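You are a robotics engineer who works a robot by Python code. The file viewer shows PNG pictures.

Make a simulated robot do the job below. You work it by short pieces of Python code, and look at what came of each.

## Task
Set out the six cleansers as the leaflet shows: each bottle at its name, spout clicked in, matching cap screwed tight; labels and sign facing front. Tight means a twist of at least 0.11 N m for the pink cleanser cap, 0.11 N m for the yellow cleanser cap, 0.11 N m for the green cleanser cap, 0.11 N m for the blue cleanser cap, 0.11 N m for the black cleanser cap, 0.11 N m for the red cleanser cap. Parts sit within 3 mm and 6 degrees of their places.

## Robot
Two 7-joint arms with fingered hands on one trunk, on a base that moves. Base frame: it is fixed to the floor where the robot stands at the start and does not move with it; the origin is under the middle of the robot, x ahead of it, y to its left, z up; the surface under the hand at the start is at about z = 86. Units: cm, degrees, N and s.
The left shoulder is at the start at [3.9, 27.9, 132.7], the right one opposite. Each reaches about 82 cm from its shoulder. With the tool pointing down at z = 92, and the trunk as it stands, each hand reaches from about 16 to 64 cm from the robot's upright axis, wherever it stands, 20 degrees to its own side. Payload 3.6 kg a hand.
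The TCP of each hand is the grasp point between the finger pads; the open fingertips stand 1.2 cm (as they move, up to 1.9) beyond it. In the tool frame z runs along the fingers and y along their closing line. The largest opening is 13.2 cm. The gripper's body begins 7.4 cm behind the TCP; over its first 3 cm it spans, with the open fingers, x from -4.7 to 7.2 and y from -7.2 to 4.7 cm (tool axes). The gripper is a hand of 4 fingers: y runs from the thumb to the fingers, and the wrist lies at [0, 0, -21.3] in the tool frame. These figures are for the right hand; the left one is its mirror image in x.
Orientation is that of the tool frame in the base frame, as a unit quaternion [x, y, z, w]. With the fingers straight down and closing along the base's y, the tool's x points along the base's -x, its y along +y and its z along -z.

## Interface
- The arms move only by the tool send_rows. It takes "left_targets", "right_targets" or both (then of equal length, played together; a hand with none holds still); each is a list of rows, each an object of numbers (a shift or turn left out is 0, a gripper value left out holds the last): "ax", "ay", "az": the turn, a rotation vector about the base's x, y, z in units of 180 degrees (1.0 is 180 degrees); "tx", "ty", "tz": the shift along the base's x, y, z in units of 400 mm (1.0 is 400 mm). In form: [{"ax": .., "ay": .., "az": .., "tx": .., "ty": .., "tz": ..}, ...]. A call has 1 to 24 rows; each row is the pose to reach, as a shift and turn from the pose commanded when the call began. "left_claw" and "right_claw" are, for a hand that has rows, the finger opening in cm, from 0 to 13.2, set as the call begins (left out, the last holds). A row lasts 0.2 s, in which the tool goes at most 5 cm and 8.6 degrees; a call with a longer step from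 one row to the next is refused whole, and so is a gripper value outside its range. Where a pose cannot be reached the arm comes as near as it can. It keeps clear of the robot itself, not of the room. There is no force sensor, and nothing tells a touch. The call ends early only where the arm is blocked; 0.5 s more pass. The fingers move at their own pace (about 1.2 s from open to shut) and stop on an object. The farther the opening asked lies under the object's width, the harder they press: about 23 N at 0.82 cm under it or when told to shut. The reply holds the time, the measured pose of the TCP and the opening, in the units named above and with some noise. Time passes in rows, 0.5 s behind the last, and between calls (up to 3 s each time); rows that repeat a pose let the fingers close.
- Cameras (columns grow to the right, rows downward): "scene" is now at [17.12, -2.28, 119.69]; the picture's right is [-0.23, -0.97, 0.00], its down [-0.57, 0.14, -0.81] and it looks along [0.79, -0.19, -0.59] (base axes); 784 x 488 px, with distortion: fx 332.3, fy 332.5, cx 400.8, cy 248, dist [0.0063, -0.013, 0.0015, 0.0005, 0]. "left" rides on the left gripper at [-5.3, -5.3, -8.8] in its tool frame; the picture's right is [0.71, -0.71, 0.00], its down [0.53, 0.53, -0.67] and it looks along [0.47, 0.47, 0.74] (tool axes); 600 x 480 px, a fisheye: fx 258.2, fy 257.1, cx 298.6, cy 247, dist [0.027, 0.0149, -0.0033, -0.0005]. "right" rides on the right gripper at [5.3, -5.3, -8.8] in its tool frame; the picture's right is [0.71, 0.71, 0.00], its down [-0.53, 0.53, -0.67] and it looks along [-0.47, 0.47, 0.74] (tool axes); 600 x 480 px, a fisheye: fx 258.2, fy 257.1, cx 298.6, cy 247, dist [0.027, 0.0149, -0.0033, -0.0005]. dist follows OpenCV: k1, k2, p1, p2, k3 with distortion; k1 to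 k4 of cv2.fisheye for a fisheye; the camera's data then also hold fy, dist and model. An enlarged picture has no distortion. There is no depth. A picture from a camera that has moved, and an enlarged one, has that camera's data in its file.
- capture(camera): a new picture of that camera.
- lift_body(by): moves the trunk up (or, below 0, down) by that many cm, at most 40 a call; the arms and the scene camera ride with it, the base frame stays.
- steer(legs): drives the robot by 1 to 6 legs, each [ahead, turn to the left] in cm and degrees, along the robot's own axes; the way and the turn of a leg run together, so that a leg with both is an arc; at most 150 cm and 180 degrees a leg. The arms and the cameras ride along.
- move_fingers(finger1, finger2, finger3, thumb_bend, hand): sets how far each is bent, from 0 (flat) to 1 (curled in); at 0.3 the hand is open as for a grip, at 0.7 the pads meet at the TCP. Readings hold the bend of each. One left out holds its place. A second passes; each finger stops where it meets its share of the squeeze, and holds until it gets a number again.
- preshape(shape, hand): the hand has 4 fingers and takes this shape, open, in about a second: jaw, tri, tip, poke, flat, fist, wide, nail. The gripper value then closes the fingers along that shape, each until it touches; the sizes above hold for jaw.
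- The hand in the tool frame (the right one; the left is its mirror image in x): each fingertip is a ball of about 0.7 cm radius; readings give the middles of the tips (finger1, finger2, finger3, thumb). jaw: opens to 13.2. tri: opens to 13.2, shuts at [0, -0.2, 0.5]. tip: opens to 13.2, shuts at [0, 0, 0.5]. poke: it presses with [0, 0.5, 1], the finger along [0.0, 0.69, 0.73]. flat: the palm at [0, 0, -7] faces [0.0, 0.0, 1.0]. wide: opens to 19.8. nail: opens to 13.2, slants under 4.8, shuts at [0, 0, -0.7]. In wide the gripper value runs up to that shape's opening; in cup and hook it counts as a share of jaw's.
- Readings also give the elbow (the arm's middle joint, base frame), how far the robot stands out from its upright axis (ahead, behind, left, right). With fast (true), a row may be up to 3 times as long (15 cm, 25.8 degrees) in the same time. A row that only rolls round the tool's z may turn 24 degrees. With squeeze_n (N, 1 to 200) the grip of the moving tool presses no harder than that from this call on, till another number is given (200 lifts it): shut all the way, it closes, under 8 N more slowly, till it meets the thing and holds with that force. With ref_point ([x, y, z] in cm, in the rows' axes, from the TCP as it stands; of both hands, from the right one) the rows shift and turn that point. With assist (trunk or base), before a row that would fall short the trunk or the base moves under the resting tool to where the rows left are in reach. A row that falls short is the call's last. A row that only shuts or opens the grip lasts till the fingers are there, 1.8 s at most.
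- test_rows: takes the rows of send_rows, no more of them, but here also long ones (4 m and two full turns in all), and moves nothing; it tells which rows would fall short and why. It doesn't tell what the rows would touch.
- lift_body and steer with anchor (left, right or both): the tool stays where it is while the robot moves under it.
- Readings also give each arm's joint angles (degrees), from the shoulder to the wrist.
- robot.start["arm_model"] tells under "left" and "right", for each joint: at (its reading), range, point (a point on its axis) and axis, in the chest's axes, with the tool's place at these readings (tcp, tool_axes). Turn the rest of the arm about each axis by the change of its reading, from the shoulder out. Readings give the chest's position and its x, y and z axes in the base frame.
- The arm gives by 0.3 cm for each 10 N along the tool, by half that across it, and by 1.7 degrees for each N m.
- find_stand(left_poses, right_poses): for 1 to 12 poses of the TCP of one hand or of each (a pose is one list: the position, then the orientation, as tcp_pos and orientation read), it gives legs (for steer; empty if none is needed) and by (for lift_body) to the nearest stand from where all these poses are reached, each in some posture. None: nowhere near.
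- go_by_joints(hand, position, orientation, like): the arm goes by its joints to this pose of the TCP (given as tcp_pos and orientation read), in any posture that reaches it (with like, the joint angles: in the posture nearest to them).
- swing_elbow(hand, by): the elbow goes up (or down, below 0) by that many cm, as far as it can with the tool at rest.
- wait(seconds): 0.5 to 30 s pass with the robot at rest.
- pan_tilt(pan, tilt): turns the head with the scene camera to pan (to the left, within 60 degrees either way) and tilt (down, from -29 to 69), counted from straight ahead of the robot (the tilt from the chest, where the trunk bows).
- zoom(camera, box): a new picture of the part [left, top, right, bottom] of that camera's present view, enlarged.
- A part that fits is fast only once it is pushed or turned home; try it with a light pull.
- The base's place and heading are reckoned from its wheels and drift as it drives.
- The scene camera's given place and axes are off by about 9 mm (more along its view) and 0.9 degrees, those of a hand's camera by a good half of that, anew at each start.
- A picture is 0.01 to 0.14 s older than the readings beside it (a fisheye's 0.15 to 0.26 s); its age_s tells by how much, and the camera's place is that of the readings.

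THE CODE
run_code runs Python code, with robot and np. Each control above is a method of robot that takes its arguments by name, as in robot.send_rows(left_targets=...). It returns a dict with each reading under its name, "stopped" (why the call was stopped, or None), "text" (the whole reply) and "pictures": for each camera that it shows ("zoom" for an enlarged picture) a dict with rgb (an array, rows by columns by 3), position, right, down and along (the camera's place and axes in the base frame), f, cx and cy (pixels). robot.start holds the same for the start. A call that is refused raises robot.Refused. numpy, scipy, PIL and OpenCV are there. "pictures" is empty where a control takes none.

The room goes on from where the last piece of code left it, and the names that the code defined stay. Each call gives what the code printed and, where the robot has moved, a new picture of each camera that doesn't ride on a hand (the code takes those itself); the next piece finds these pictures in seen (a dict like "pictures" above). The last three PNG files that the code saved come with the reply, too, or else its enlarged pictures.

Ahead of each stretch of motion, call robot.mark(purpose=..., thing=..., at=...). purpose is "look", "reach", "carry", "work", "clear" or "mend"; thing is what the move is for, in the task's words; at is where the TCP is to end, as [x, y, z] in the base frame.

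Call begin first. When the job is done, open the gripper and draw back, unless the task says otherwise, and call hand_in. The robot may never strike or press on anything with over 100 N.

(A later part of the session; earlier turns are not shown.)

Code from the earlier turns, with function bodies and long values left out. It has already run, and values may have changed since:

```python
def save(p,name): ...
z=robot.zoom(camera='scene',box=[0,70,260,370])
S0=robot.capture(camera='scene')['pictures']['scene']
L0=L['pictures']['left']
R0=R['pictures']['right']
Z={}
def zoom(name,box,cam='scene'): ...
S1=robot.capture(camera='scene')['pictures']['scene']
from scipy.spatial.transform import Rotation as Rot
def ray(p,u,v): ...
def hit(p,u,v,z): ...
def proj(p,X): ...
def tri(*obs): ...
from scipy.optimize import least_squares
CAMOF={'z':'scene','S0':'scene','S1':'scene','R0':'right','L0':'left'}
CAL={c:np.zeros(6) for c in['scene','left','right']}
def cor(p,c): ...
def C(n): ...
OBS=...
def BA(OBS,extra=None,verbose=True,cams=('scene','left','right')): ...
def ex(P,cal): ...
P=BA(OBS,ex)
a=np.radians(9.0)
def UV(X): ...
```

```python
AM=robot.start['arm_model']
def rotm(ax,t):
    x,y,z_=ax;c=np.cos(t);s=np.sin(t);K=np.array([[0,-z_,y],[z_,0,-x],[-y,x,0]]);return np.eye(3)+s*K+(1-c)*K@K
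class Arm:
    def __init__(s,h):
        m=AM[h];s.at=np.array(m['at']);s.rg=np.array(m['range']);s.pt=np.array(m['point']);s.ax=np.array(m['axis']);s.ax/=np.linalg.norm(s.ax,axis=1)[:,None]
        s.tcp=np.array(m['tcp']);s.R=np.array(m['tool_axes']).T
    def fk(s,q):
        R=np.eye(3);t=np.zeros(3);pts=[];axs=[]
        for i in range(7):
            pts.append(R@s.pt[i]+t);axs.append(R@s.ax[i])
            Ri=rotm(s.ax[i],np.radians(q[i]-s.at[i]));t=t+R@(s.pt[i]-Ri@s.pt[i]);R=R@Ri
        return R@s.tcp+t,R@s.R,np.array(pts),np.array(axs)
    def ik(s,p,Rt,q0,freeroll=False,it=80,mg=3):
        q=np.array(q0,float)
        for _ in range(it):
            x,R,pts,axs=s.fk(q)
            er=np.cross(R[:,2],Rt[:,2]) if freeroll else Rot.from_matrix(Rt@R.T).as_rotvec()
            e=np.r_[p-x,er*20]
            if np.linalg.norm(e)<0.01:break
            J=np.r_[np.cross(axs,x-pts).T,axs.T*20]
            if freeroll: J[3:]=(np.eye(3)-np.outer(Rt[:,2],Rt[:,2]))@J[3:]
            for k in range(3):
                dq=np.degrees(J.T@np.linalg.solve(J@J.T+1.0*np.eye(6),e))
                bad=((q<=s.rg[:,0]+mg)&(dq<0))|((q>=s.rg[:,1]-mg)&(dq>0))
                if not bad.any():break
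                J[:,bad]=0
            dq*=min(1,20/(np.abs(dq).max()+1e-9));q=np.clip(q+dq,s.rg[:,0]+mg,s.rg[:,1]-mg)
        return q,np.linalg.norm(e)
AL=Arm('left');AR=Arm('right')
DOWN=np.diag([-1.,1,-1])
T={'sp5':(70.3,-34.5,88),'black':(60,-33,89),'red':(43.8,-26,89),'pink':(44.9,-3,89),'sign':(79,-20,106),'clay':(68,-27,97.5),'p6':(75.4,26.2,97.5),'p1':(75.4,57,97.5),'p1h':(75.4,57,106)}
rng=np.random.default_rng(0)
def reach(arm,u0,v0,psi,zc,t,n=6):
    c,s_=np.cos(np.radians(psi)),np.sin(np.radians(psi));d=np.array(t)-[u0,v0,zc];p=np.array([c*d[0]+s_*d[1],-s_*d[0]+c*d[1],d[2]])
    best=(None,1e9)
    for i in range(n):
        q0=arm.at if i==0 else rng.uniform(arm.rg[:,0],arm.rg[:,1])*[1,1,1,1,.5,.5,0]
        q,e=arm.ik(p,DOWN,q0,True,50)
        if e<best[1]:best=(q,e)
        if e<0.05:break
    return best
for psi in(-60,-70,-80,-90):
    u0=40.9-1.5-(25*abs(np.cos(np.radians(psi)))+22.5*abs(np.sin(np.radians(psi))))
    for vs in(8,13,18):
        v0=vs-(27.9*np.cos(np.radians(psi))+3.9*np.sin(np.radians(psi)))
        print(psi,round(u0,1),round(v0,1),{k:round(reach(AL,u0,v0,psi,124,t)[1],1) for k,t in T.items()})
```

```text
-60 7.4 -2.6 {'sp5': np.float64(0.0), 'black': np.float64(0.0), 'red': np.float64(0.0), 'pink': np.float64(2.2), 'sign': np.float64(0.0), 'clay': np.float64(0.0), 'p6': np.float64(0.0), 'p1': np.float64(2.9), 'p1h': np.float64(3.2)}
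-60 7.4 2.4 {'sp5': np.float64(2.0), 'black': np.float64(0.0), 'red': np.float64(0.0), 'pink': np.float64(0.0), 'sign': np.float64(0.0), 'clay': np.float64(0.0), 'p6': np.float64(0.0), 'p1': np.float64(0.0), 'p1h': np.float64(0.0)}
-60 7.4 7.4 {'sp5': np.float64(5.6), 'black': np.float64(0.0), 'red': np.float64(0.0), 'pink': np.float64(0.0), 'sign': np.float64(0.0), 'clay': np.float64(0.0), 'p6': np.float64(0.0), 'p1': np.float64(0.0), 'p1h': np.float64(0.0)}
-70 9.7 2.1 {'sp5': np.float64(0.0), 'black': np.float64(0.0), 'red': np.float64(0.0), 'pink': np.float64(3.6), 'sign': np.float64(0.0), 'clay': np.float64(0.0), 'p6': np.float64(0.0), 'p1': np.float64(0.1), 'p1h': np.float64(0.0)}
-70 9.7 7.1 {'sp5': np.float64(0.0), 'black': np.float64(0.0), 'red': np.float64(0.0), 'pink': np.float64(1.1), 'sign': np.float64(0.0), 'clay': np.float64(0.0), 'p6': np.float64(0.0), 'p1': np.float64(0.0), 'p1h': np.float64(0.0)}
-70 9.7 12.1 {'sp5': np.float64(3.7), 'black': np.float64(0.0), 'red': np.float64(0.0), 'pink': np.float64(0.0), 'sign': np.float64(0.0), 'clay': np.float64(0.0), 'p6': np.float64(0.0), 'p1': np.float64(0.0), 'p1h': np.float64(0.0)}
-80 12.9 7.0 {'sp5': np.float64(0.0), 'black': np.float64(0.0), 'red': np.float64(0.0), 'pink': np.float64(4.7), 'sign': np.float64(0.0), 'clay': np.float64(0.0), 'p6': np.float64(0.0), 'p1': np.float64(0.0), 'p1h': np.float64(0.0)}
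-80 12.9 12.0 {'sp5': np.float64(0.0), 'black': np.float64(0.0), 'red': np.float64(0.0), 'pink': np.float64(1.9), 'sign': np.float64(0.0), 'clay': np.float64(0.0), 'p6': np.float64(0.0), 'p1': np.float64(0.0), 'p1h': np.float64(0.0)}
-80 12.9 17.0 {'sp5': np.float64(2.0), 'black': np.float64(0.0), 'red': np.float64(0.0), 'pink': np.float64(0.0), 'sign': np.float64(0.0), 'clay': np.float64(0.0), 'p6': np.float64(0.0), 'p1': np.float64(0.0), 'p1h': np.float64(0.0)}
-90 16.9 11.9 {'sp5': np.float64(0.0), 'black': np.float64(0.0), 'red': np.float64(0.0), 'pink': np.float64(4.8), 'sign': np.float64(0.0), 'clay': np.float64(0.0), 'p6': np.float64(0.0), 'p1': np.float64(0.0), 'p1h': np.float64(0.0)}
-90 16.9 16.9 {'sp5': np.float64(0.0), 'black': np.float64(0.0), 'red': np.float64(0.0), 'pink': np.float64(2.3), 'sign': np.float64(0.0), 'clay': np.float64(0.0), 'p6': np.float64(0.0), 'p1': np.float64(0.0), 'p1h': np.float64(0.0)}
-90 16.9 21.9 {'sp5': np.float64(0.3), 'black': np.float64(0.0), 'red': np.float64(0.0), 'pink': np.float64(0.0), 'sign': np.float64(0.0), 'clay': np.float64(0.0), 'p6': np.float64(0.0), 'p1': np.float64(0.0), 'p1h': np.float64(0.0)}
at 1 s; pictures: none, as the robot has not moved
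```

```python
def segd(a,b,c,d):
    t=np.linspace(0,1,25)[:,None];A=a+(b-a)*t;B=c+(d-c)*t;return np.linalg.norm(A[:,None]-B[None],axis=2).min()
def postures(arm,u0,v0,psi,zc,t,n=30):
    c,s_=np.cos(np.radians(psi)),np.sin(np.radians(psi));M=np.array([[c,-s_,0],[s_,c,0],[0,0,1]]);o=np.array([u0,v0,zc]);p=M.T@(np.array(t)-o);out=[]
    for i in range(n):
        q0=arm.at+rng.normal(0,1,7)*[40,40,40,30,40,20,0];q0=np.clip(q0,arm.rg[:,0],arm.rg[:,1])
        q,e=arm.ik(p,DOWN,q0,True,60)
        if e<0.05:
            x,R,pts,_=arm.fk(q);W=pts@M.T+o
            out.append((q,W[3],min(segd(W[3],W[5],np.array([59,20.5,112]),np.array([59,63,112])),segd(W[1],W[3],np.array([59,20.5,112]),np.array([59,63,112])))))
    return sorted(out,key=lambda o:o[1][2])
for st in[(11.5,9.5,-75,128),(11.5,9.5,-75,131.2)]:
  print(st)
  for k in['p1','p6','sp5','pink','red','sign']:
    o=postures(AL,*st,T[k]);print(k,len(o))
    for e in (o[:1]+o[len(o)//2:len(o)//2+1]+o[-1:]): print('   ',np.round(e[0]),e[1],round(e[2],1))
```

```text
(11.5, 9.5, -75, 128)
p1 17
    [ -55.   38.   86.   57. -125.   96.  -87.] [ 49.95  43.28 117.23] 5.8
    [ -21.   86. -144.   56.   83.   75.   28.] [ 66.67  30.31 125.84] 14.5
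    [106. 138. 140.  41.  21.  58. -27.] [ 60.77  35.52 131.56] 15.9
p6 28
    [ -45.   35.   62.  110. -120.  107.  -65.] [ 50.82  39.88 111.93] 2.2
    [  56.  137. -128.  109.  -60.   30.  117.] [ 60.69  31.55 143.13] 17.6
    [  20.  130. -107.  110.  -20.   19.  -57.] [ 63.56  24.99 145.18] 17.7
sp5 30
    [  57.   28.   -1.   18. -156.   79.  -20.] [ 55.82 -10.73 117.32] 24.5
    [ 63.  36. -68.  18. -92.  71.  23.] [ 57.01 -10.62 118.89] 24.7
    [  71.   35. -125.   18.  -36.   63.  -19.] [ 56.56 -11.53 120.34] 25.4
pink 28
    [  -4.   49.  -31.  140. -141.  102.  -38.] [ 61.32  20.56 106.58] 2.4
    [  16.   67.  -57.  141. -135.   85. -106.] [ 67.82  14.02 115.02] 9.1
    [  89.   54. -144.  140. -149.   44.  -99.] [ 62.69  -7.71 132.63] 26.6
red 29
    [  36.   36.  -44.   97. -129.   97.  -27.] [ 58.63  -1.18 108.76] 18.2
    [  65.   49.  -87.   98. -105.   67.  -32.] [ 62.25  -7.14 122.22] 23.6
    [ 101.   33. -141.   97.  -71.   26.  -46.] [ 52.03 -15.13 135.83] 28.2
sign 30
    [  35.   59.   -3.   72. -124.  112.  -69.] [ 67.71   5.03 118.12] 15.8
    [ 47.  78. -42.  73. -94.  91. -63.] [ 70.21   7.58 127.08] 19.0
    [ 103.   79. -136.   73.  -52.   60.  -41.] [ 67.34   3.25 140.01] 26.4
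(11.5, 9.5, -75, 131.2)
p1 17
    [ -53.   37.   82.   53. -125.   92.  -33.] [ 50.18  42.8  119.59] 7.3
    [ -21.   82. -143.   52.  -95.  -73.  -85.] [ 66.12  30.86 127.05] 16.0
    [ -50.   88.  -87.   53. -125.  -59.  -77.] [ 64.81  33.73 132.36] 17.1
p6 30
    [ -44.   33.   58.  108. -124.  103.  -71.] [ 50.07  39.35 113.91] 3.6
    [  68.  135. -140.  106.  -67.   28.  -31.] [ 61.67  32.22 143.56] 17.7
    [ -10.  123.  -85.  108. -161.  -15. -106.] [ 66.33  21.35 145.85] 17.8
sp5 0
pink 29
    [  -7.   47.  -33.  135. -146.   98. -155.] [ 59.98  21.65 108.78] 1.6
    [  36.   69.  -85.  136. -138.   70.   18.] [ 68.79   8.4  122.03] 16.6
    [  84.   50. -144.  135. -152.   43.   23.] [ 61.98  -8.68 132.96] 27.0
red 30
    [  22.   12.  -17.   93. -161.  108. -150.] [ 47.7    1.95 103.88] 20.2
    [  54.   45.  -76.   94. -113.   73.  -29.] [ 61.54  -5.27 119.99] 23.2
    [  98.   28. -144.   93.  -69.   22.  -72.] [ 50.66 -16.08 136.61] 30.3
sign 28
    [  33.   55.    1.   71. -130.  111.  -28.] [ 66.62   4.81 118.92] 16.8
    [ 55.  81. -62.  72. -86.  80. 103.] [ 70.18   7.13 132.17] 22.9
    [ 101.   76. -140.   72.  -48.   55.  -54.] [ 67.11   1.77 142.24] 28.9
at 1 s; pictures: none, as the robot has not moved
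```

```python
print('black',UV(hit(C('a2'),420,262,89.9)),'blue',UV(hit(C('a3'),533,244,89.9)),'signholder',UV(hit(C('a2'),175,180,86.35)),UV(hit(C('d3'),742,20,88)))
T.update(black=(59.5,-34,89),clay=(68.15,-27.3,97.5),honey=(50.6,-31.2,97.5),green=(71.2,-15.4,89),sp4=(77,-1.7,88.3))
for psi,v0 in[(-45,3),(-50,4),(-55,3),(-55,6),(-60,5),(-60,8),(-65,8),(-80,5),(-85,6)]:
    o={}
    for k,t in T.items():
        q,e=reach(AL,5.5,v0,psi,128,t,3);o[k]=int(q[3]) if e<.05 else -round(float(e),1)
    print(psi,v0,o)
print(robot.test_rows(left_targets=[dict(tx=.2,ty=.5,tz=-.25)])['text'])
```

```text
black [ 58.3  -32.98  89.9 ] blue [ 43.96 -19.13  89.9 ] signholder [ 76.31 -22.56  86.35] [ 78.35 -18.93  88.  ]
-45 3 {'sp5': -10.6, 'black': -5.3, 'red': 70, 'pink': 121, 'sign': -4.0, 'clay': -2.5, 'p6': 81, 'p1': -0.3, 'p1h': 22, 'honey': 49, 'green': 33, 'sp4': 47}
-50 4 {'sp5': -8.8, 'black': -3.5, 'red': 75, 'pink': 124, 'sign': -2.5, 'clay': -1.2, 'p6': 86, 'p1': 19, 'p1h': 30, 'honey': 56, 'green': 45, 'sp4': 56}
-55 3 {'sp5': -6.4, 'black': -0.4, 'red': 85, 'pink': 130, 'sign': 11, 'clay': 40, 'p6': 88, 'p1': -0.6, 'p1h': 14, 'honey': 70, 'green': 60, 'sp4': 65}
-55 6 {'sp5': -9.2, 'black': -2.8, 'red': 77, 'pink': 126, 'sign': -1.8, 'clay': -0.2, 'p6': 89, 'p1': 33, 'p1h': 38, 'honey': 59, 'green': 51, 'sp4': 61}
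-60 5 {'sp5': -5.9, 'black': 19, 'red': 87, 'pink': 131, 'sign': 30, 'clay': 46, 'p6': 91, 'p1': 18, 'p1h': 29, 'honey': 73, 'green': 64, 'sp4': 69}
-60 8 {'sp5': -7.7, 'black': -2.2, 'red': 78, 'pink': 127, 'sign': -1.0, 'clay': 26, 'p6': 92, 'p1': 39, 'p1h': 44, 'honey': 62, 'green': 56, 'sp4': 65}
-65 8 {'sp5': -5.5, 'black': 11, 'red': 85, 'pink': 131, 'sign': 33, 'clay': 46, 'p6': 94, 'p1': 35, 'p1h': 41, 'honey': 71, 'green': 65, 'sp4': 71}
-80 5 {'sp5': 40, 'black': 73, 'red': 111, 'pink': -0.8, 'sign': 69, 'clay': 81, 'p6': 88, 'p1': -3.6, 'p1h': -3.4, 'honey': 101, 'green': 87, 'sp4': 85}
-85 6 {'sp5': 47, 'black': 77, 'red': 114, 'pink': -1.3, 'sign': 72, 'clay': 84, 'p6': 89, 'p1': -4.5, 'p1h': -2.9, 'honey': 104, 'green': 90, 'sp4': 86}
every row is in reach
left fingertips at the last pose, as now bent (base frame): [[59.4, 37.6, 99.5], [52.1, 44.9, 99.5], [44.8, 37.6, 99.5], [52.1, 30.3, 99.5]]
at 1 s; pictures: scene
```

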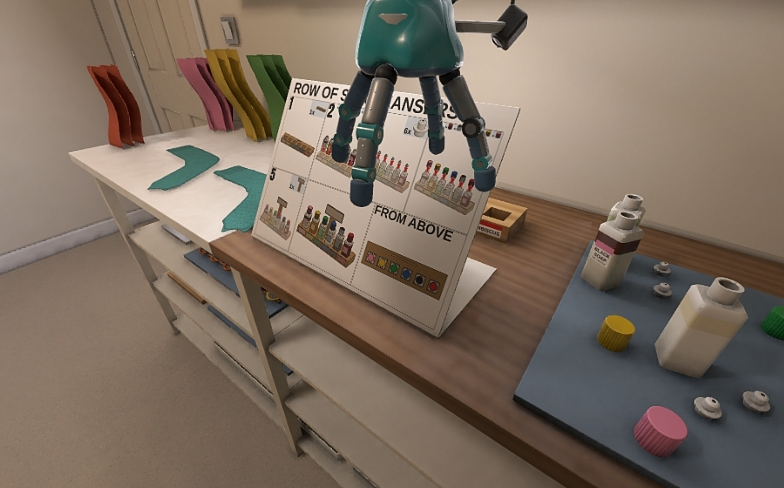

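```python
def inrob(t,u0,v0,psi):
    c,s_=np.cos(np.radians(psi)),np.sin(np.radians(psi));d=np.array(t,float)-[u0,v0,0];return np.array([c*d[0]+s_*d[1],-s_*d[0]+c*d[1],d[2]])
p0=np.array([44.2,17.7,109.9])
for psi in(-45,-52,-60,-66):
  for dz in(0,4):
    path=[(58,-5,112),(58,-5,97.5),(58,-5,112),(75.4,10,112),(75.4,26,112),(75.4,42,112),(75.4,57,110),(75.4,57,97.5),(75.4,57,106),(75.4,26,106),(68,-27,108),(68,-27,97.5)]
    rows=[]
    for i,t in enumerate(path):
        d=(inrob(t,5.5,8,psi)+[0,0,dz]-p0)/40;rows.append(dict(tx=d[0],ty=d[1],tz=d[2],az=(0.2 if 3<i<10 else 0)))
    print(psi,dz,robot.test_rows(left_targets=rows)['text'][:600],'\n')
```

```text
-45 0 left hand would fall short: row 11, 12 (row 11: the arm is stretched; short by 7.4 cm and 5.0 degrees; no clear posture reaches the last pose from here; it does with the base 10.0 cm ahead and 0.0 to the left and the trunk moved by -15.0; with assist the robot looks for a place from which the rows are in reach)
left fingertips at the last pose, as now bent (base frame): [[76.2, 19.4, 97.1], [68.9, 26.7, 97.1], [61.6, 19.4, 97.1], [68.9, 12.1, 97.1]] 

-45 4 left hand would fall short: row 11, 12 (row 11: the arm is stretched; short by 7.2 cm and 5.0 degrees; no clear posture reaches the last pose from here; it does with the base 10.0 cm ahead and 0.0 to the left and the trunk moved by -15.0; with assist the robot looks for a place from which the rows are in reach)
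left fingertips at the last pose, as now bent (base frame): [[76.2, 19.4, 101.1], [68.9, 26.7, 101.1], [61.6, 19.4, 101.1], [68.9, 12.1, 101.1]] 

-52 0 left hand would fall short: row 11, 12 (row 11: the arm is stretched; short by 2.5 cm and 2.0 degrees; no clear posture reaches the last pose from here; it does with the base 10.0 cm ahead and 0.0 to the left; it does with the tool turned by [0.0, -30.0, 0.0] degrees about the base axes; with assist the robot looks for a place from which the rows are in reach)
left fingertips at the last pose, as now bent (base frame): [[73.3, 27.6, 97.1], [66.0, 34.9, 97.1], [58.7, 27.6, 97.1], [66.0, 20.3, 97.1]] 

-52 4 left hand would fall short: row 11, 12 (row 11: the arm is stretched; short by 2.3 cm and 2.0 degrees; no clear posture reaches the last pose from here; it does with the base 10.0 cm ahead and 0.0 to the left; it does with the tool turned by [0.0, -30.0, 0.0] degrees about the base axes; with assist the robot looks for a place from which the rows are in reach)
left fingertips at the last pose, as now bent (base frame): [[73.3, 27.6, 101.1], [66.0, 34.9, 101.1], [58.7, 27.6, 101.1], [66.0, 20.3, 101.1]] 

-60 0 every row is in reach
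left fingertips at the last pose, as now bent (base frame): [[68.8, 36.6, 97.1], [61.5, 43.9, 97.1], [54.2, 36.6, 97.1], [61.5, 29.3, 97.1]] 

-60 4 every row is in reach
left fingertips at the last pose, as now bent (base frame): [[68.8, 36.6, 101.1], [61.5, 43.9, 101.1], [54.2, 36.6, 101.1], [61.5, 29.3, 101.1]] 

-66 0 every row is in reach
left fingertips at the last pose, as now bent (base frame): [[64.6, 42.8, 97.1], [57.3, 50.1, 97.1], [50.0, 42.8, 97.1], [57.3, 35.5, 97.1]] 

-66 4 left hand would fall short: row 8 (row 8: joint 3 at its end (1 is at the shoulder); short by 3.4 cm and 0.0 degrees; another posture of the arm reaches the last pose; with assist the robot looks for a place from which the rows are in reach)
left fingertips at the last pose, as now bent (base frame): [[64.6, 42.8, 101.1], [57.3, 50.1, 101.1], [50.0, 42.8, 101.1], [57.3, 35.5, 101.1]]
at 1 s; pictures: scene
```

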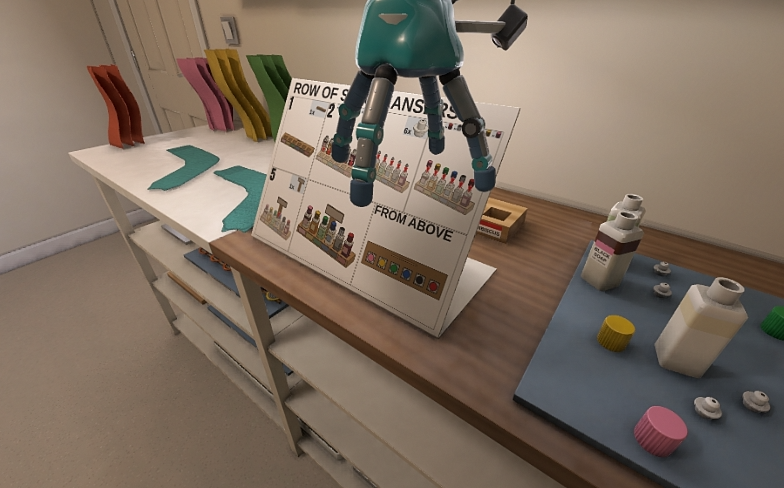

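```python
def brief(r,keys=('t','stopped','left_tcp_pos','left_orientation','left_width','left_joint angles','left_elbow','robot x, y, heading')):
    print({k:r.get(k) for k in keys})
robot.mark(purpose='reach',thing='black soap bottle',at=[39.5,-27.5,117])
r=robot.steer(legs=[[0,47.5],[9.6,0]])
print(r['text'])
```

```text
t: 5.4
left_tcp_pos: [26.43, 49.1, 109.79]
left_orientation: [-0.397, 0.918, 0.0, -0.001]
left_width: 13.17
left_shape: jaw
left_bend: [0.3, 0.3, 0.3, 0.3]
left_fingertips: [[-7.33, 0.07, 0.52], [-0.01, 7.29, 0.51], [7.32, -0.05, 0.51], [0.0, -7.32, 0.5]]
left_joint angles: [71.9, 48.5, -63.4, 104.1, -95.0, 93.8, -21.4]
left_elbow: [-1.27, 57.44, 129.71]
right_tcp_pos: [42.42, 16.62, 109.9]
right_orientation: [-0.396, 0.918, -0.001, 0.001]
right_width: 13.2
right_shape: jaw
right_bend: [0.3, 0.3, 0.3, 0.3]
right_fingertips: [[7.17, -0.02, 0.47], [-0.07, 7.21, 0.54], [-7.18, -0.03, 0.53], [-0.01, -7.31, 0.52]]
right_joint angles: [109.1, 54.1, -108.0, 132.0, 96.6, -58.1, 2.1]
right_elbow: [59.19, -1.79, 146.22]
trunk travel left (down, up): [-59.0, 8.6]
robot x, y, heading: [9.03, 4.76, 46.6]
stands out: [52.3, 25.5, 49.7, 48.3]
chest position: [9.09, 4.9, 131.21]
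chest axes: [[0.6855, 0.7281, -0.0021], [-0.7281, 0.6855, 0.0006], [0.0019, 0.0011, 1.0]]
head pan, tilt: [28.0, 33.0]
at 5 s; pictures: scene
```

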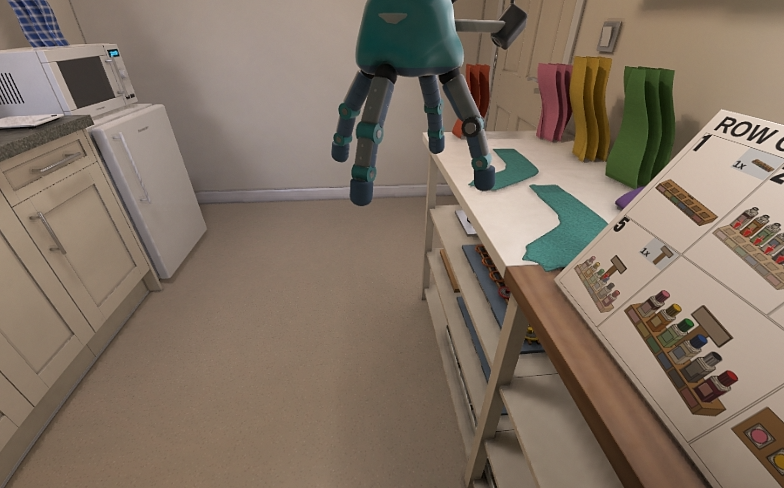

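```python
def snap(name,cam):
    p=robot.capture(camera=cam)['pictures'][cam];Z[name]=p;CAMOF[name]=cam;save(p,name+'.png');return p
def zoom(name,box,cam='scene'):
    p=robot.zoom(camera=cam,box=[int(b) for b in box])['pictures']['zoom']; Z[name]=p;CAMOF[name]=cam; save(p,name+'.png'); return p
print(r['stopped'])
snap('S2','scene');snap('R2','right');snap('L2','left');zoom('g1',[410,260,700,488]);
```

```text
None
at 5 s; pictures: R2.png, L2.png, g1.png
```

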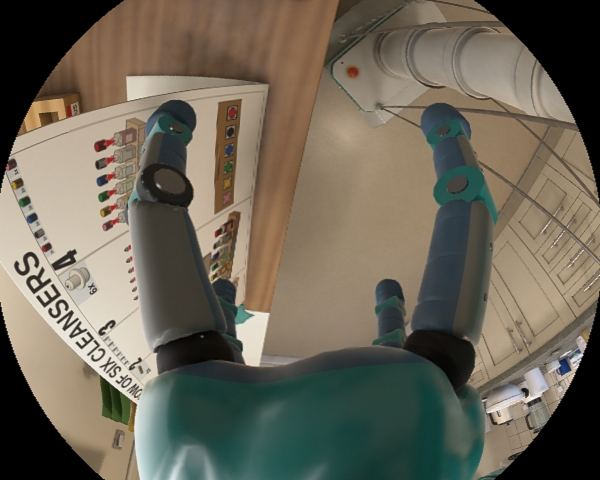

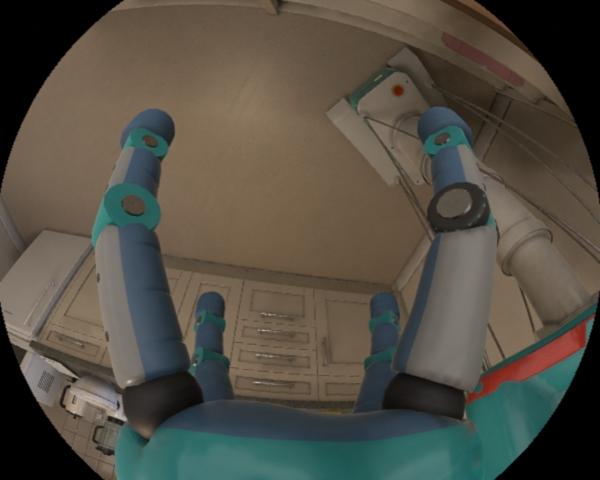

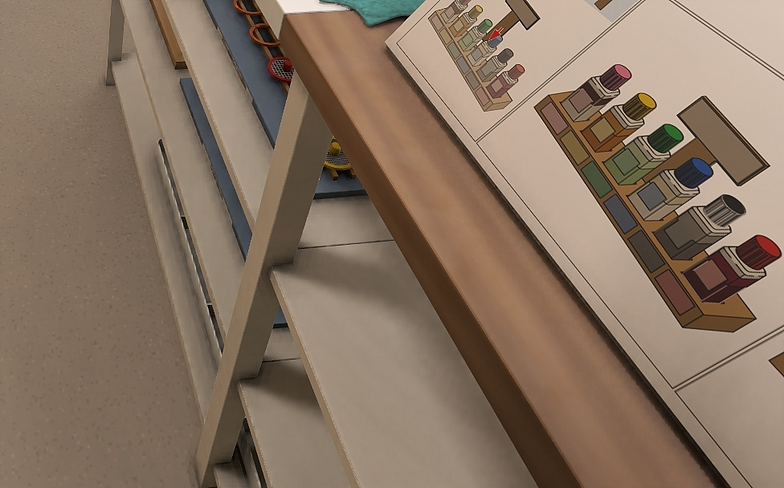

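```python
zoom('g2',[320,5,480,135],'left');zoom('g3',[210,0,400,130],'left');zoom('g4',[100,50,290,220],'right')
```

```text
at 5 s; pictures: g2.png, g3.png, g4.png
```

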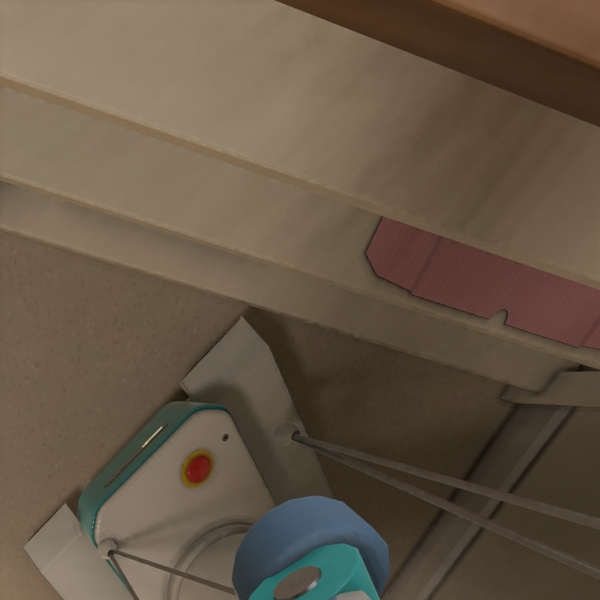

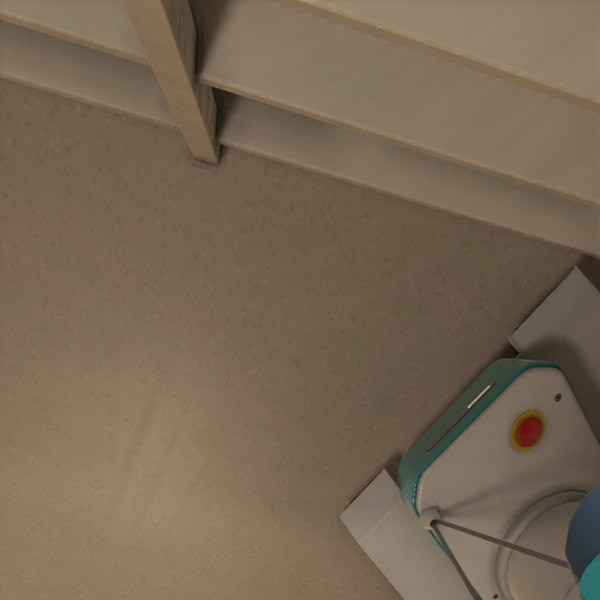

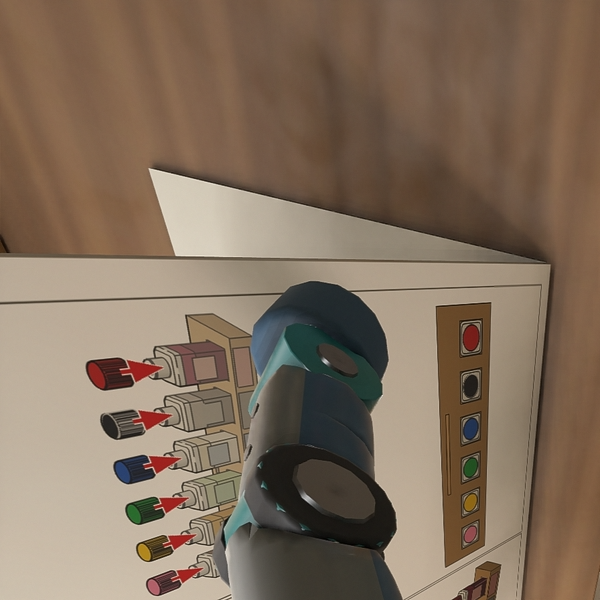

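```python
print('leafback',UV(hit(C('g4'),149,168,85.82)),'was',UV(P['leafback']));print('leafFR',UV(hit(C('g4'),550,263,86.0)))
print('legfoot',UV(hit(C('g3'),193,158,0)),UV(hit(C('g3'),218,165,0)))
for z_ in(3,6,9,12): print(z_,'shelf',UV(hit(C('g3'),221,144,z_)),UV(hit(C('g3'),598,257,z_)),UV(hit(C('g2'),545,393,z_)),'corner',UV(hit(C('g3'),577,266,z_)),UV(hit(C('g3'),340,517,z_)))
print('shelf corner tri',UV(tri((C('g3'),221,144),(C('g1'),217,468))[0]))
```

```text
leafback [63.12 20.01 85.82] was [63.02 20.48 85.82]
leafFR [43.88 20.17 86.  ]
legfoot [41.43 68.27  0.  ] [41.46 64.8   0.  ]
3 shelf [42.93 64.34  3.  ] [42.83  8.87  3.  ] [ 42.7  -45.02   3.  ] corner [41.42 11.39  3.  ] [ 2.96 37.1   3.  ]
6 shelf [42.49 64.07  6.  ] [42.39 10.04  6.  ] [ 42.26 -42.45   6.  ] corner [41.01 12.49  6.  ] [ 3.55 37.53  6.  ]
9 shelf [42.05 63.8   9.  ] [41.95 11.21  9.  ] [ 41.83 -39.88   9.  ] corner [40.61 13.6   9.  ] [ 4.15 37.97  9.  ]
12 shelf [41.6  63.53 12.  ] [41.51 12.38 12.  ] [ 41.39 -37.31  12.  ] corner [40.2 14.7 12. ] [ 4.75 38.41 12.  ]
shelf corner tri [41.9  63.66 10.33]
at 5 s; pictures: none, as the robot has not moved
```

```python
def Rz(d): return Rot.from_euler('z',d,degrees=True)
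def rowd(dp,rv=(0,0,0)):
    return dict(tx=float(dp[0]/40),ty=float(dp[1]/40),tz=float(dp[2]/40),ax=float(rv[0]/180),ay=float(rv[1]/180),az=float(rv[2]/180))
h=46.6
dR=Rz(h).apply([-4.5,11,2]);dL=np.array([0,0,7.5])
ss=[.15,.45,.8,1]
r=robot.send_rows(left_targets=[rowd(dL*s) for s in ss],right_targets=[rowd(dR*s) for s in ss])
print(r['text'])
def rel(r,X):
    x,y,h=r['robot x, y, heading'];return Rz(-h).apply(np.array(X)-[x,y,0])
print(rel(r,r['right_elbow']),rel(r,r['left_elbow']))
```

```text
t: 7.3
left_tcp_pos: [26.35, 49.19, 117.64]
left_orientation: [-0.397, 0.918, 0.0, -0.002]
left_width: 13.17
left_shape: jaw
left_bend: [0.3, 0.3, 0.3, 0.3]
left_fingertips: [[-7.33, 0.07, 0.52], [-0.01, 7.29, 0.51], [7.32, -0.05, 0.51], [0.0, -7.32, 0.5]]
left_joint angles: [79.1, 50.2, -58.8, 103.4, -86.9, 100.5, -20.8]
left_elbow: [-1.08, 57.24, 133.45]
right_tcp_pos: [31.37, 20.92, 112.18]
right_orientation: [-0.396, 0.918, -0.001, 0.0]
right_width: 13.2
right_shape: jaw
right_bend: [0.3, 0.3, 0.3, 0.3]
right_fingertips: [[7.17, -0.02, 0.47], [-0.07, 7.21, 0.54], [-7.18, -0.03, 0.53], [-0.01, -7.31, 0.52]]
right_joint angles: [114.6, 34.6, -98.4, 127.3, 103.3, -59.1, 17.9]
right_elbow: [52.66, 7.59, 147.66]
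left joints allow a turn about the tool's z of: [150.0, -190.0]
right joints allow a turn about the tool's z of: [200.0, -190.0]
trunk travel left (down, up): [-59.0, 8.6]
robot x, y, heading: [9.03, 4.76, 46.6]
stands out: [52.3, 25.0, 49.7, 37.6]
chest position: [9.12, 5.01, 131.27]
chest axes: [[0.6853, 0.7282, -0.0028], [-0.7282, 0.6853, 0.0], [0.0019, 0.002, 1.0]]
head pan, tilt: [28.0, 33.0]
[ 32.03 -29.76 147.66] [ 31.18  43.4  133.45]
at 7 s; pictures: scene
```

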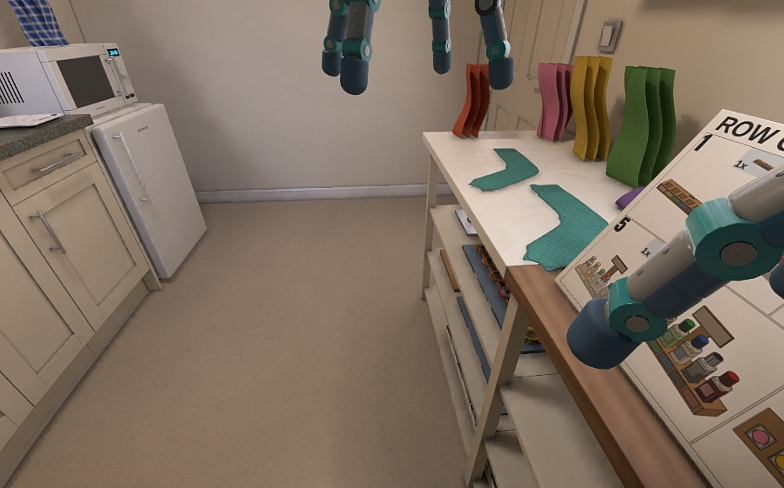

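```python
r=robot.swing_elbow(hand='right',by=8)
print(r['stopped'],rel(r,r['right_elbow']),r['right_joint angles'],r['stands out'])
r=robot.steer(legs=[[-3.5,-8],[0,-55]])
brief(r);x,y,h=r['robot x, y, heading'];print(UV([x,y,0]),h+9)
```

```text
None [ 26.78 -23.99 155.7 ] [135.0, 27.9, -117.1, 127.0, 119.7, -37.3, 6.5] [52.3, 25.3, 49.7, 33.8]
{'t': 12.8, 'stopped': None, 'left_tcp_pos': [54.72, 12.03, 117.62], 'left_orientation': [0.141, 0.99, 0.0, -0.001], 'left_width': 13.17, 'left_joint angles': [79.3, 49.9, -58.8, 103.5, -86.9, 100.6, -20.4], 'left_elbow': [49.71, 39.86, 133.59], 'robot x, y, heading': [7.39, 7.81, -16.3]}
[6.08 8.87 0.  ] -7.300000000000001
at 13 s; pictures: scene
```

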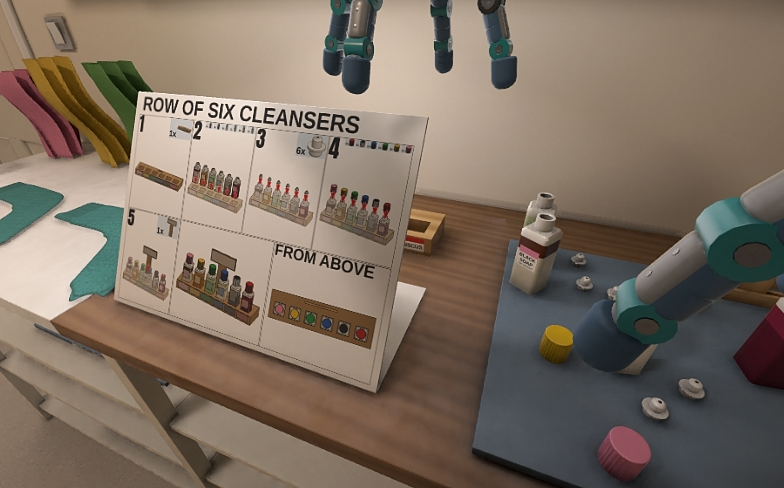

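```python
snap('S3','scene');snap('L3','left');snap('R3','right')
zoom('h1',[120,100,290,230]);zoom('h2',[110,195,390,370]);zoom('h3',[490,180,660,310]);
```

```text
at 13 s; pictures: h1.png, h2.png, h3.png
```

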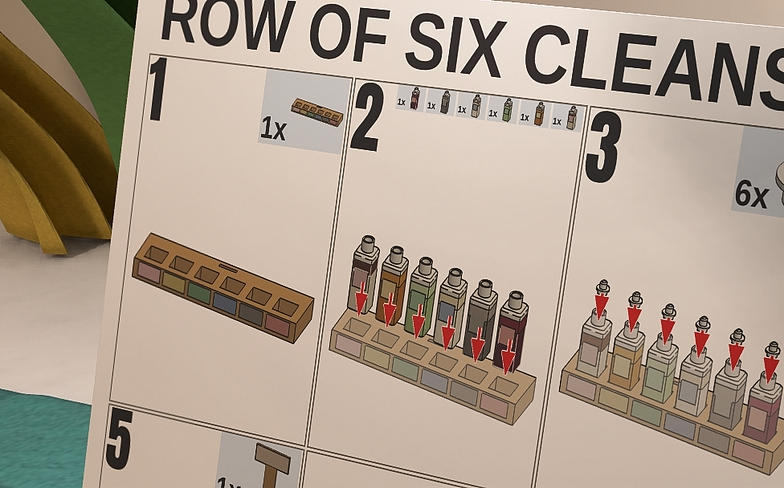

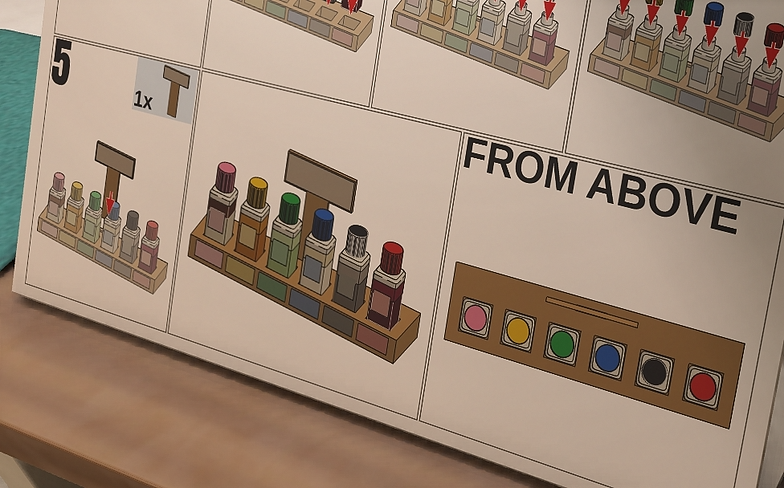

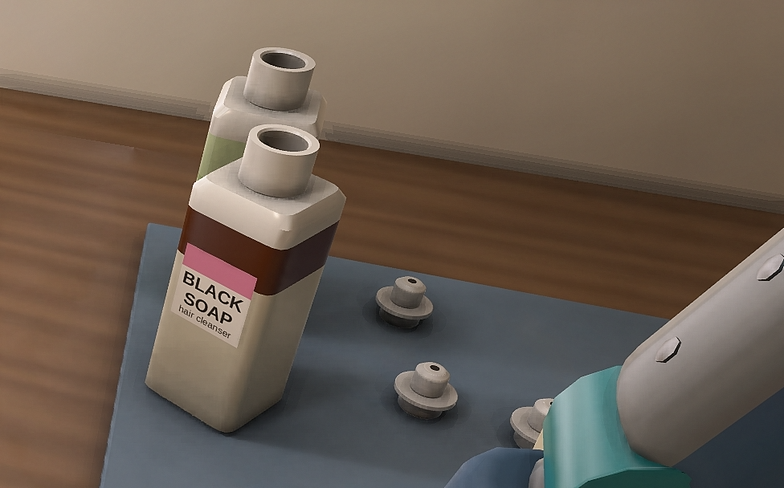

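```python
r=robot.steer(legs=[[-4.3,-8],[0,-44.5]])
brief(r);x,y,h=r['robot x, y, heading'];print(UV([x,y,0]),h+9)
save(Z['L3'],'L3.png');save(Z['R3'],'R3.png')
```

```text
{'t': 16.4, 'stopped': None, 'left_tcp_pos': [39.54, -24.26, 117.6], 'left_orientation': [0.559, 0.829, -0.001, 0.0], 'left_width': 13.17, 'left_joint angles': [79.3, 49.7, -58.9, 103.2, -87.0, 100.6, -20.4], 'left_elbow': [58.46, -2.65, 133.72], 'robot x, y, heading': [6.84, 10.32, -67.8]}
[ 5.14 11.26  0.  ] -58.8
at 16 s; pictures: scene, L3.png, R3.png
```

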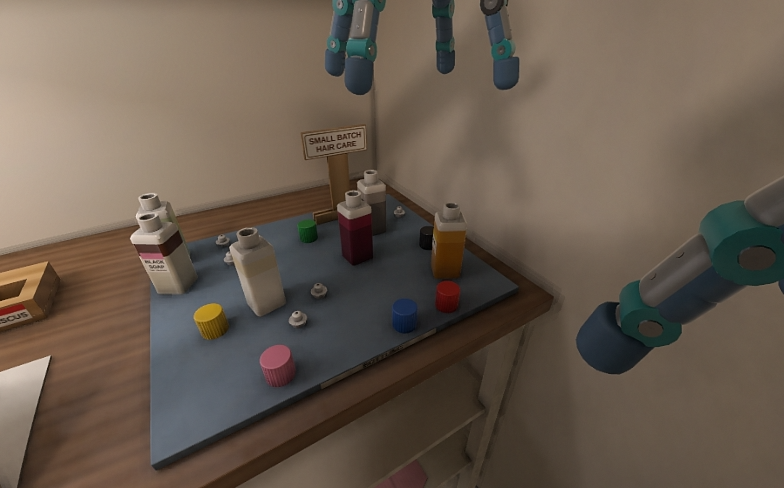

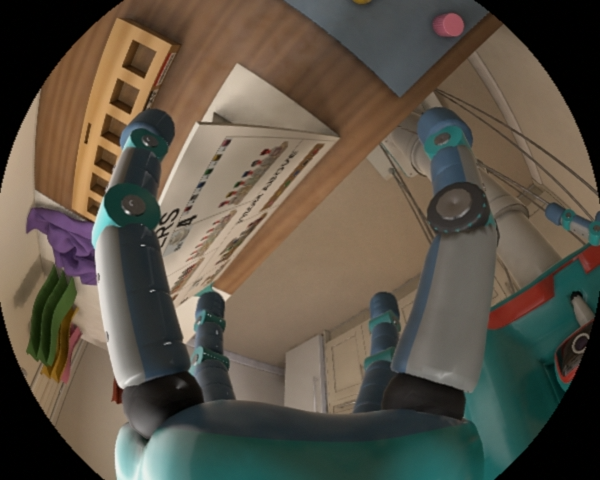

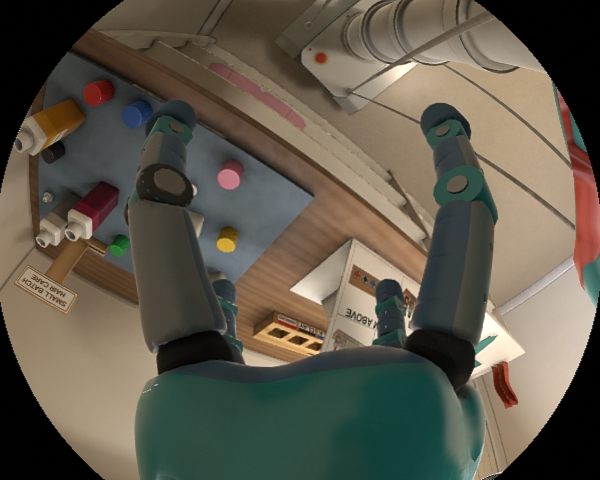

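```python
snap('S4','scene');snap('L4','left')
r=robot.steer(legs=[[4.2,-1.5]])
brief(r);x,y,h=r['robot x, y, heading'];print(UV([x,y,0]),h+9)
r=robot.pan_tilt(pan=48,tilt=30)
snap('S5','scene');snap('L5','left');snap('R5','right')
print(r['text'])
```

```text
{'t': 17.9, 'stopped': None, 'left_tcp_pos': [39.86, -28.7, 117.8], 'left_orientation': [0.568, 0.823, 0.0, 0.0], 'left_width': 13.17, 'left_joint angles': [79.3, 49.6, -58.9, 103.2, -87.0, 100.5, -20.4], 'left_elbow': [59.3, -7.53, 133.83], 'robot x, y, heading': [8.25, 5.85, -69.7]}
[7.23 7.07 0.  ] -60.7
t: 19.1
left_tcp_pos: [40.05, -28.95, 117.52]
left_orientation: [0.568, 0.823, 0.0, -0.001]
left_width: 13.17
left_shape: jaw
left_bend: [0.3, 0.3, 0.3, 0.3]
left_fingertips: [[-7.33, 0.07, 0.52], [-0.01, 7.29, 0.51], [7.32, -0.05, 0.51], [0.0, -7.32, 0.5]]
left_joint angles: [79.3, 49.6, -58.9, 103.2, -87.0, 100.5, -20.4]
left_elbow: [59.3, -7.53, 133.83]
right_tcp_pos: [12.39, -20.9, 112.08]
right_orientation: [0.568, 0.823, 0.001, -0.001]
right_width: 13.2
right_shape: jaw
right_bend: [0.3, 0.3, 0.3, 0.3]
right_fingertips: [[7.17, -0.02, 0.47], [-0.07, 7.21, 0.54], [-7.18, -0.03, 0.53], [-0.01, -7.31, 0.52]]
right_joint angles: [134.9, 28.2, -117.4, 127.4, 119.1, -37.2, 6.6]
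right_elbow: [-5.46, -27.17, 155.81]
trunk travel left (down, up): [-58.9, 8.7]
robot x, y, heading: [8.25, 5.86, -69.7]
stands out: [52.3, 26.1, 49.5, 33.7]
chest position: [8.2, 6.08, 131.1]
chest axes: [[0.3529, -0.9357, -0.0029], [0.9357, 0.3529, 0.0], [0.0011, -0.0027, 1.0]]
head pan, tilt: [48.0, 30.0]
at 19 s; pictures: scene, S5.png, L5.png, R5.png
```

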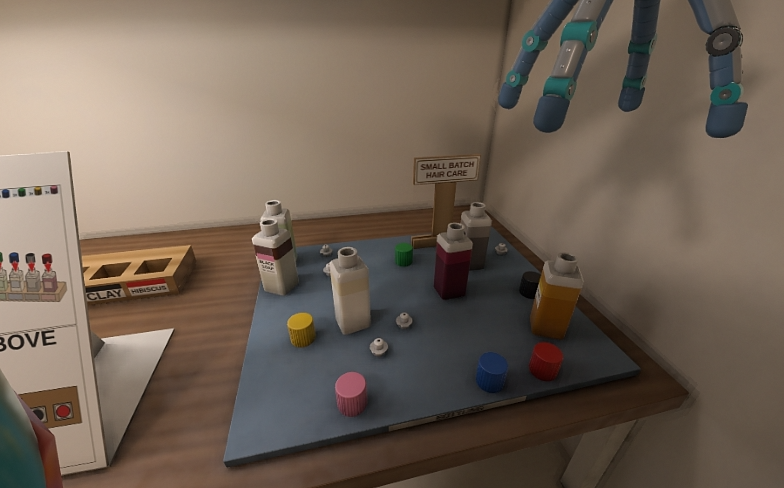

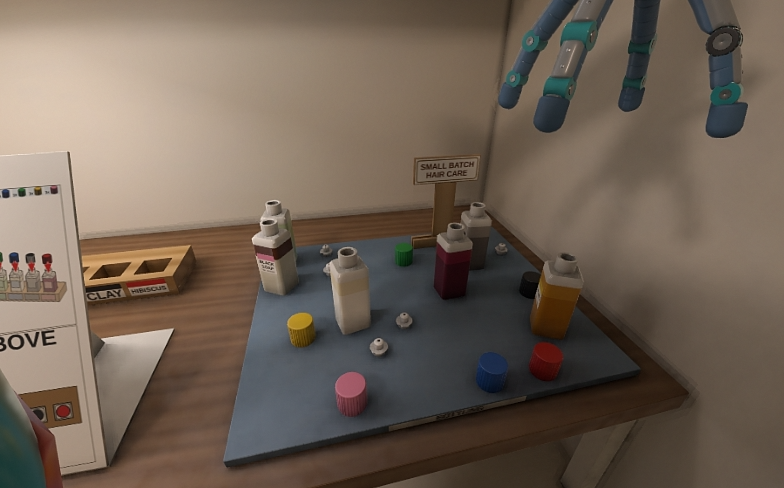

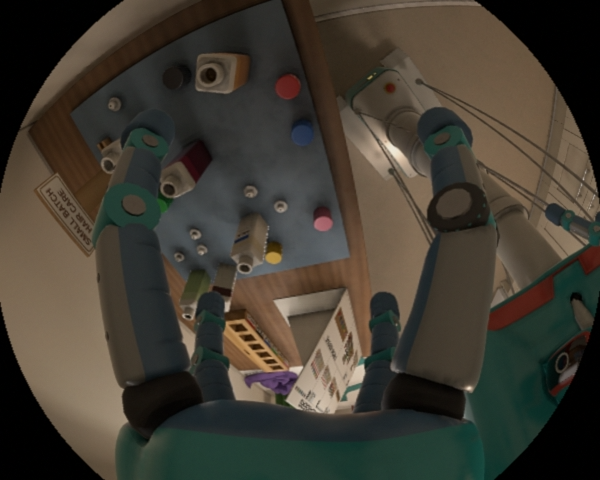

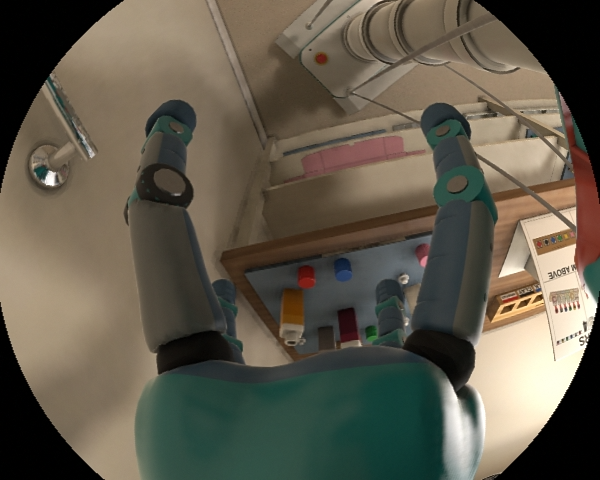

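```python
zoom('i1',[160,190,330,330],'left');zoom('i2',[150,30,320,210],'left');zoom('i3',[210,290,310,390],'left')
```

```text
at 19 s; pictures: i1.png, i2.png, i3.png
```

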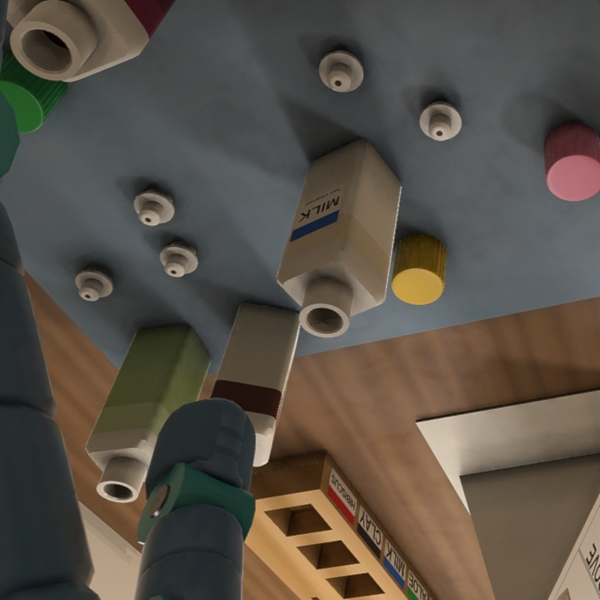

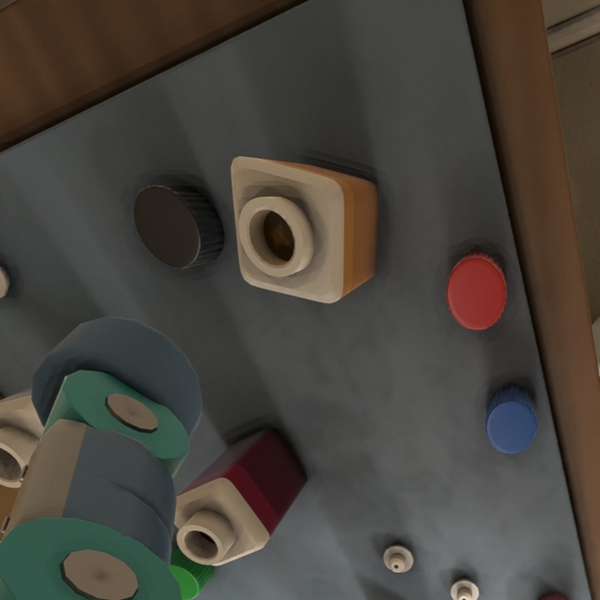

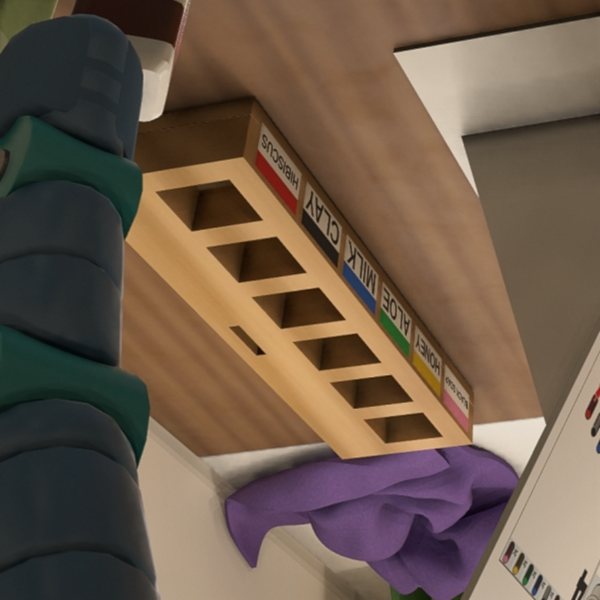

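```python
zoom('j1',[230,190,440,370]);zoom('j2',[390,145,600,345]);zoom('j3',[60,225,300,480])
```

```text
at 19 s; pictures: j1.png, j2.png, j3.png
```

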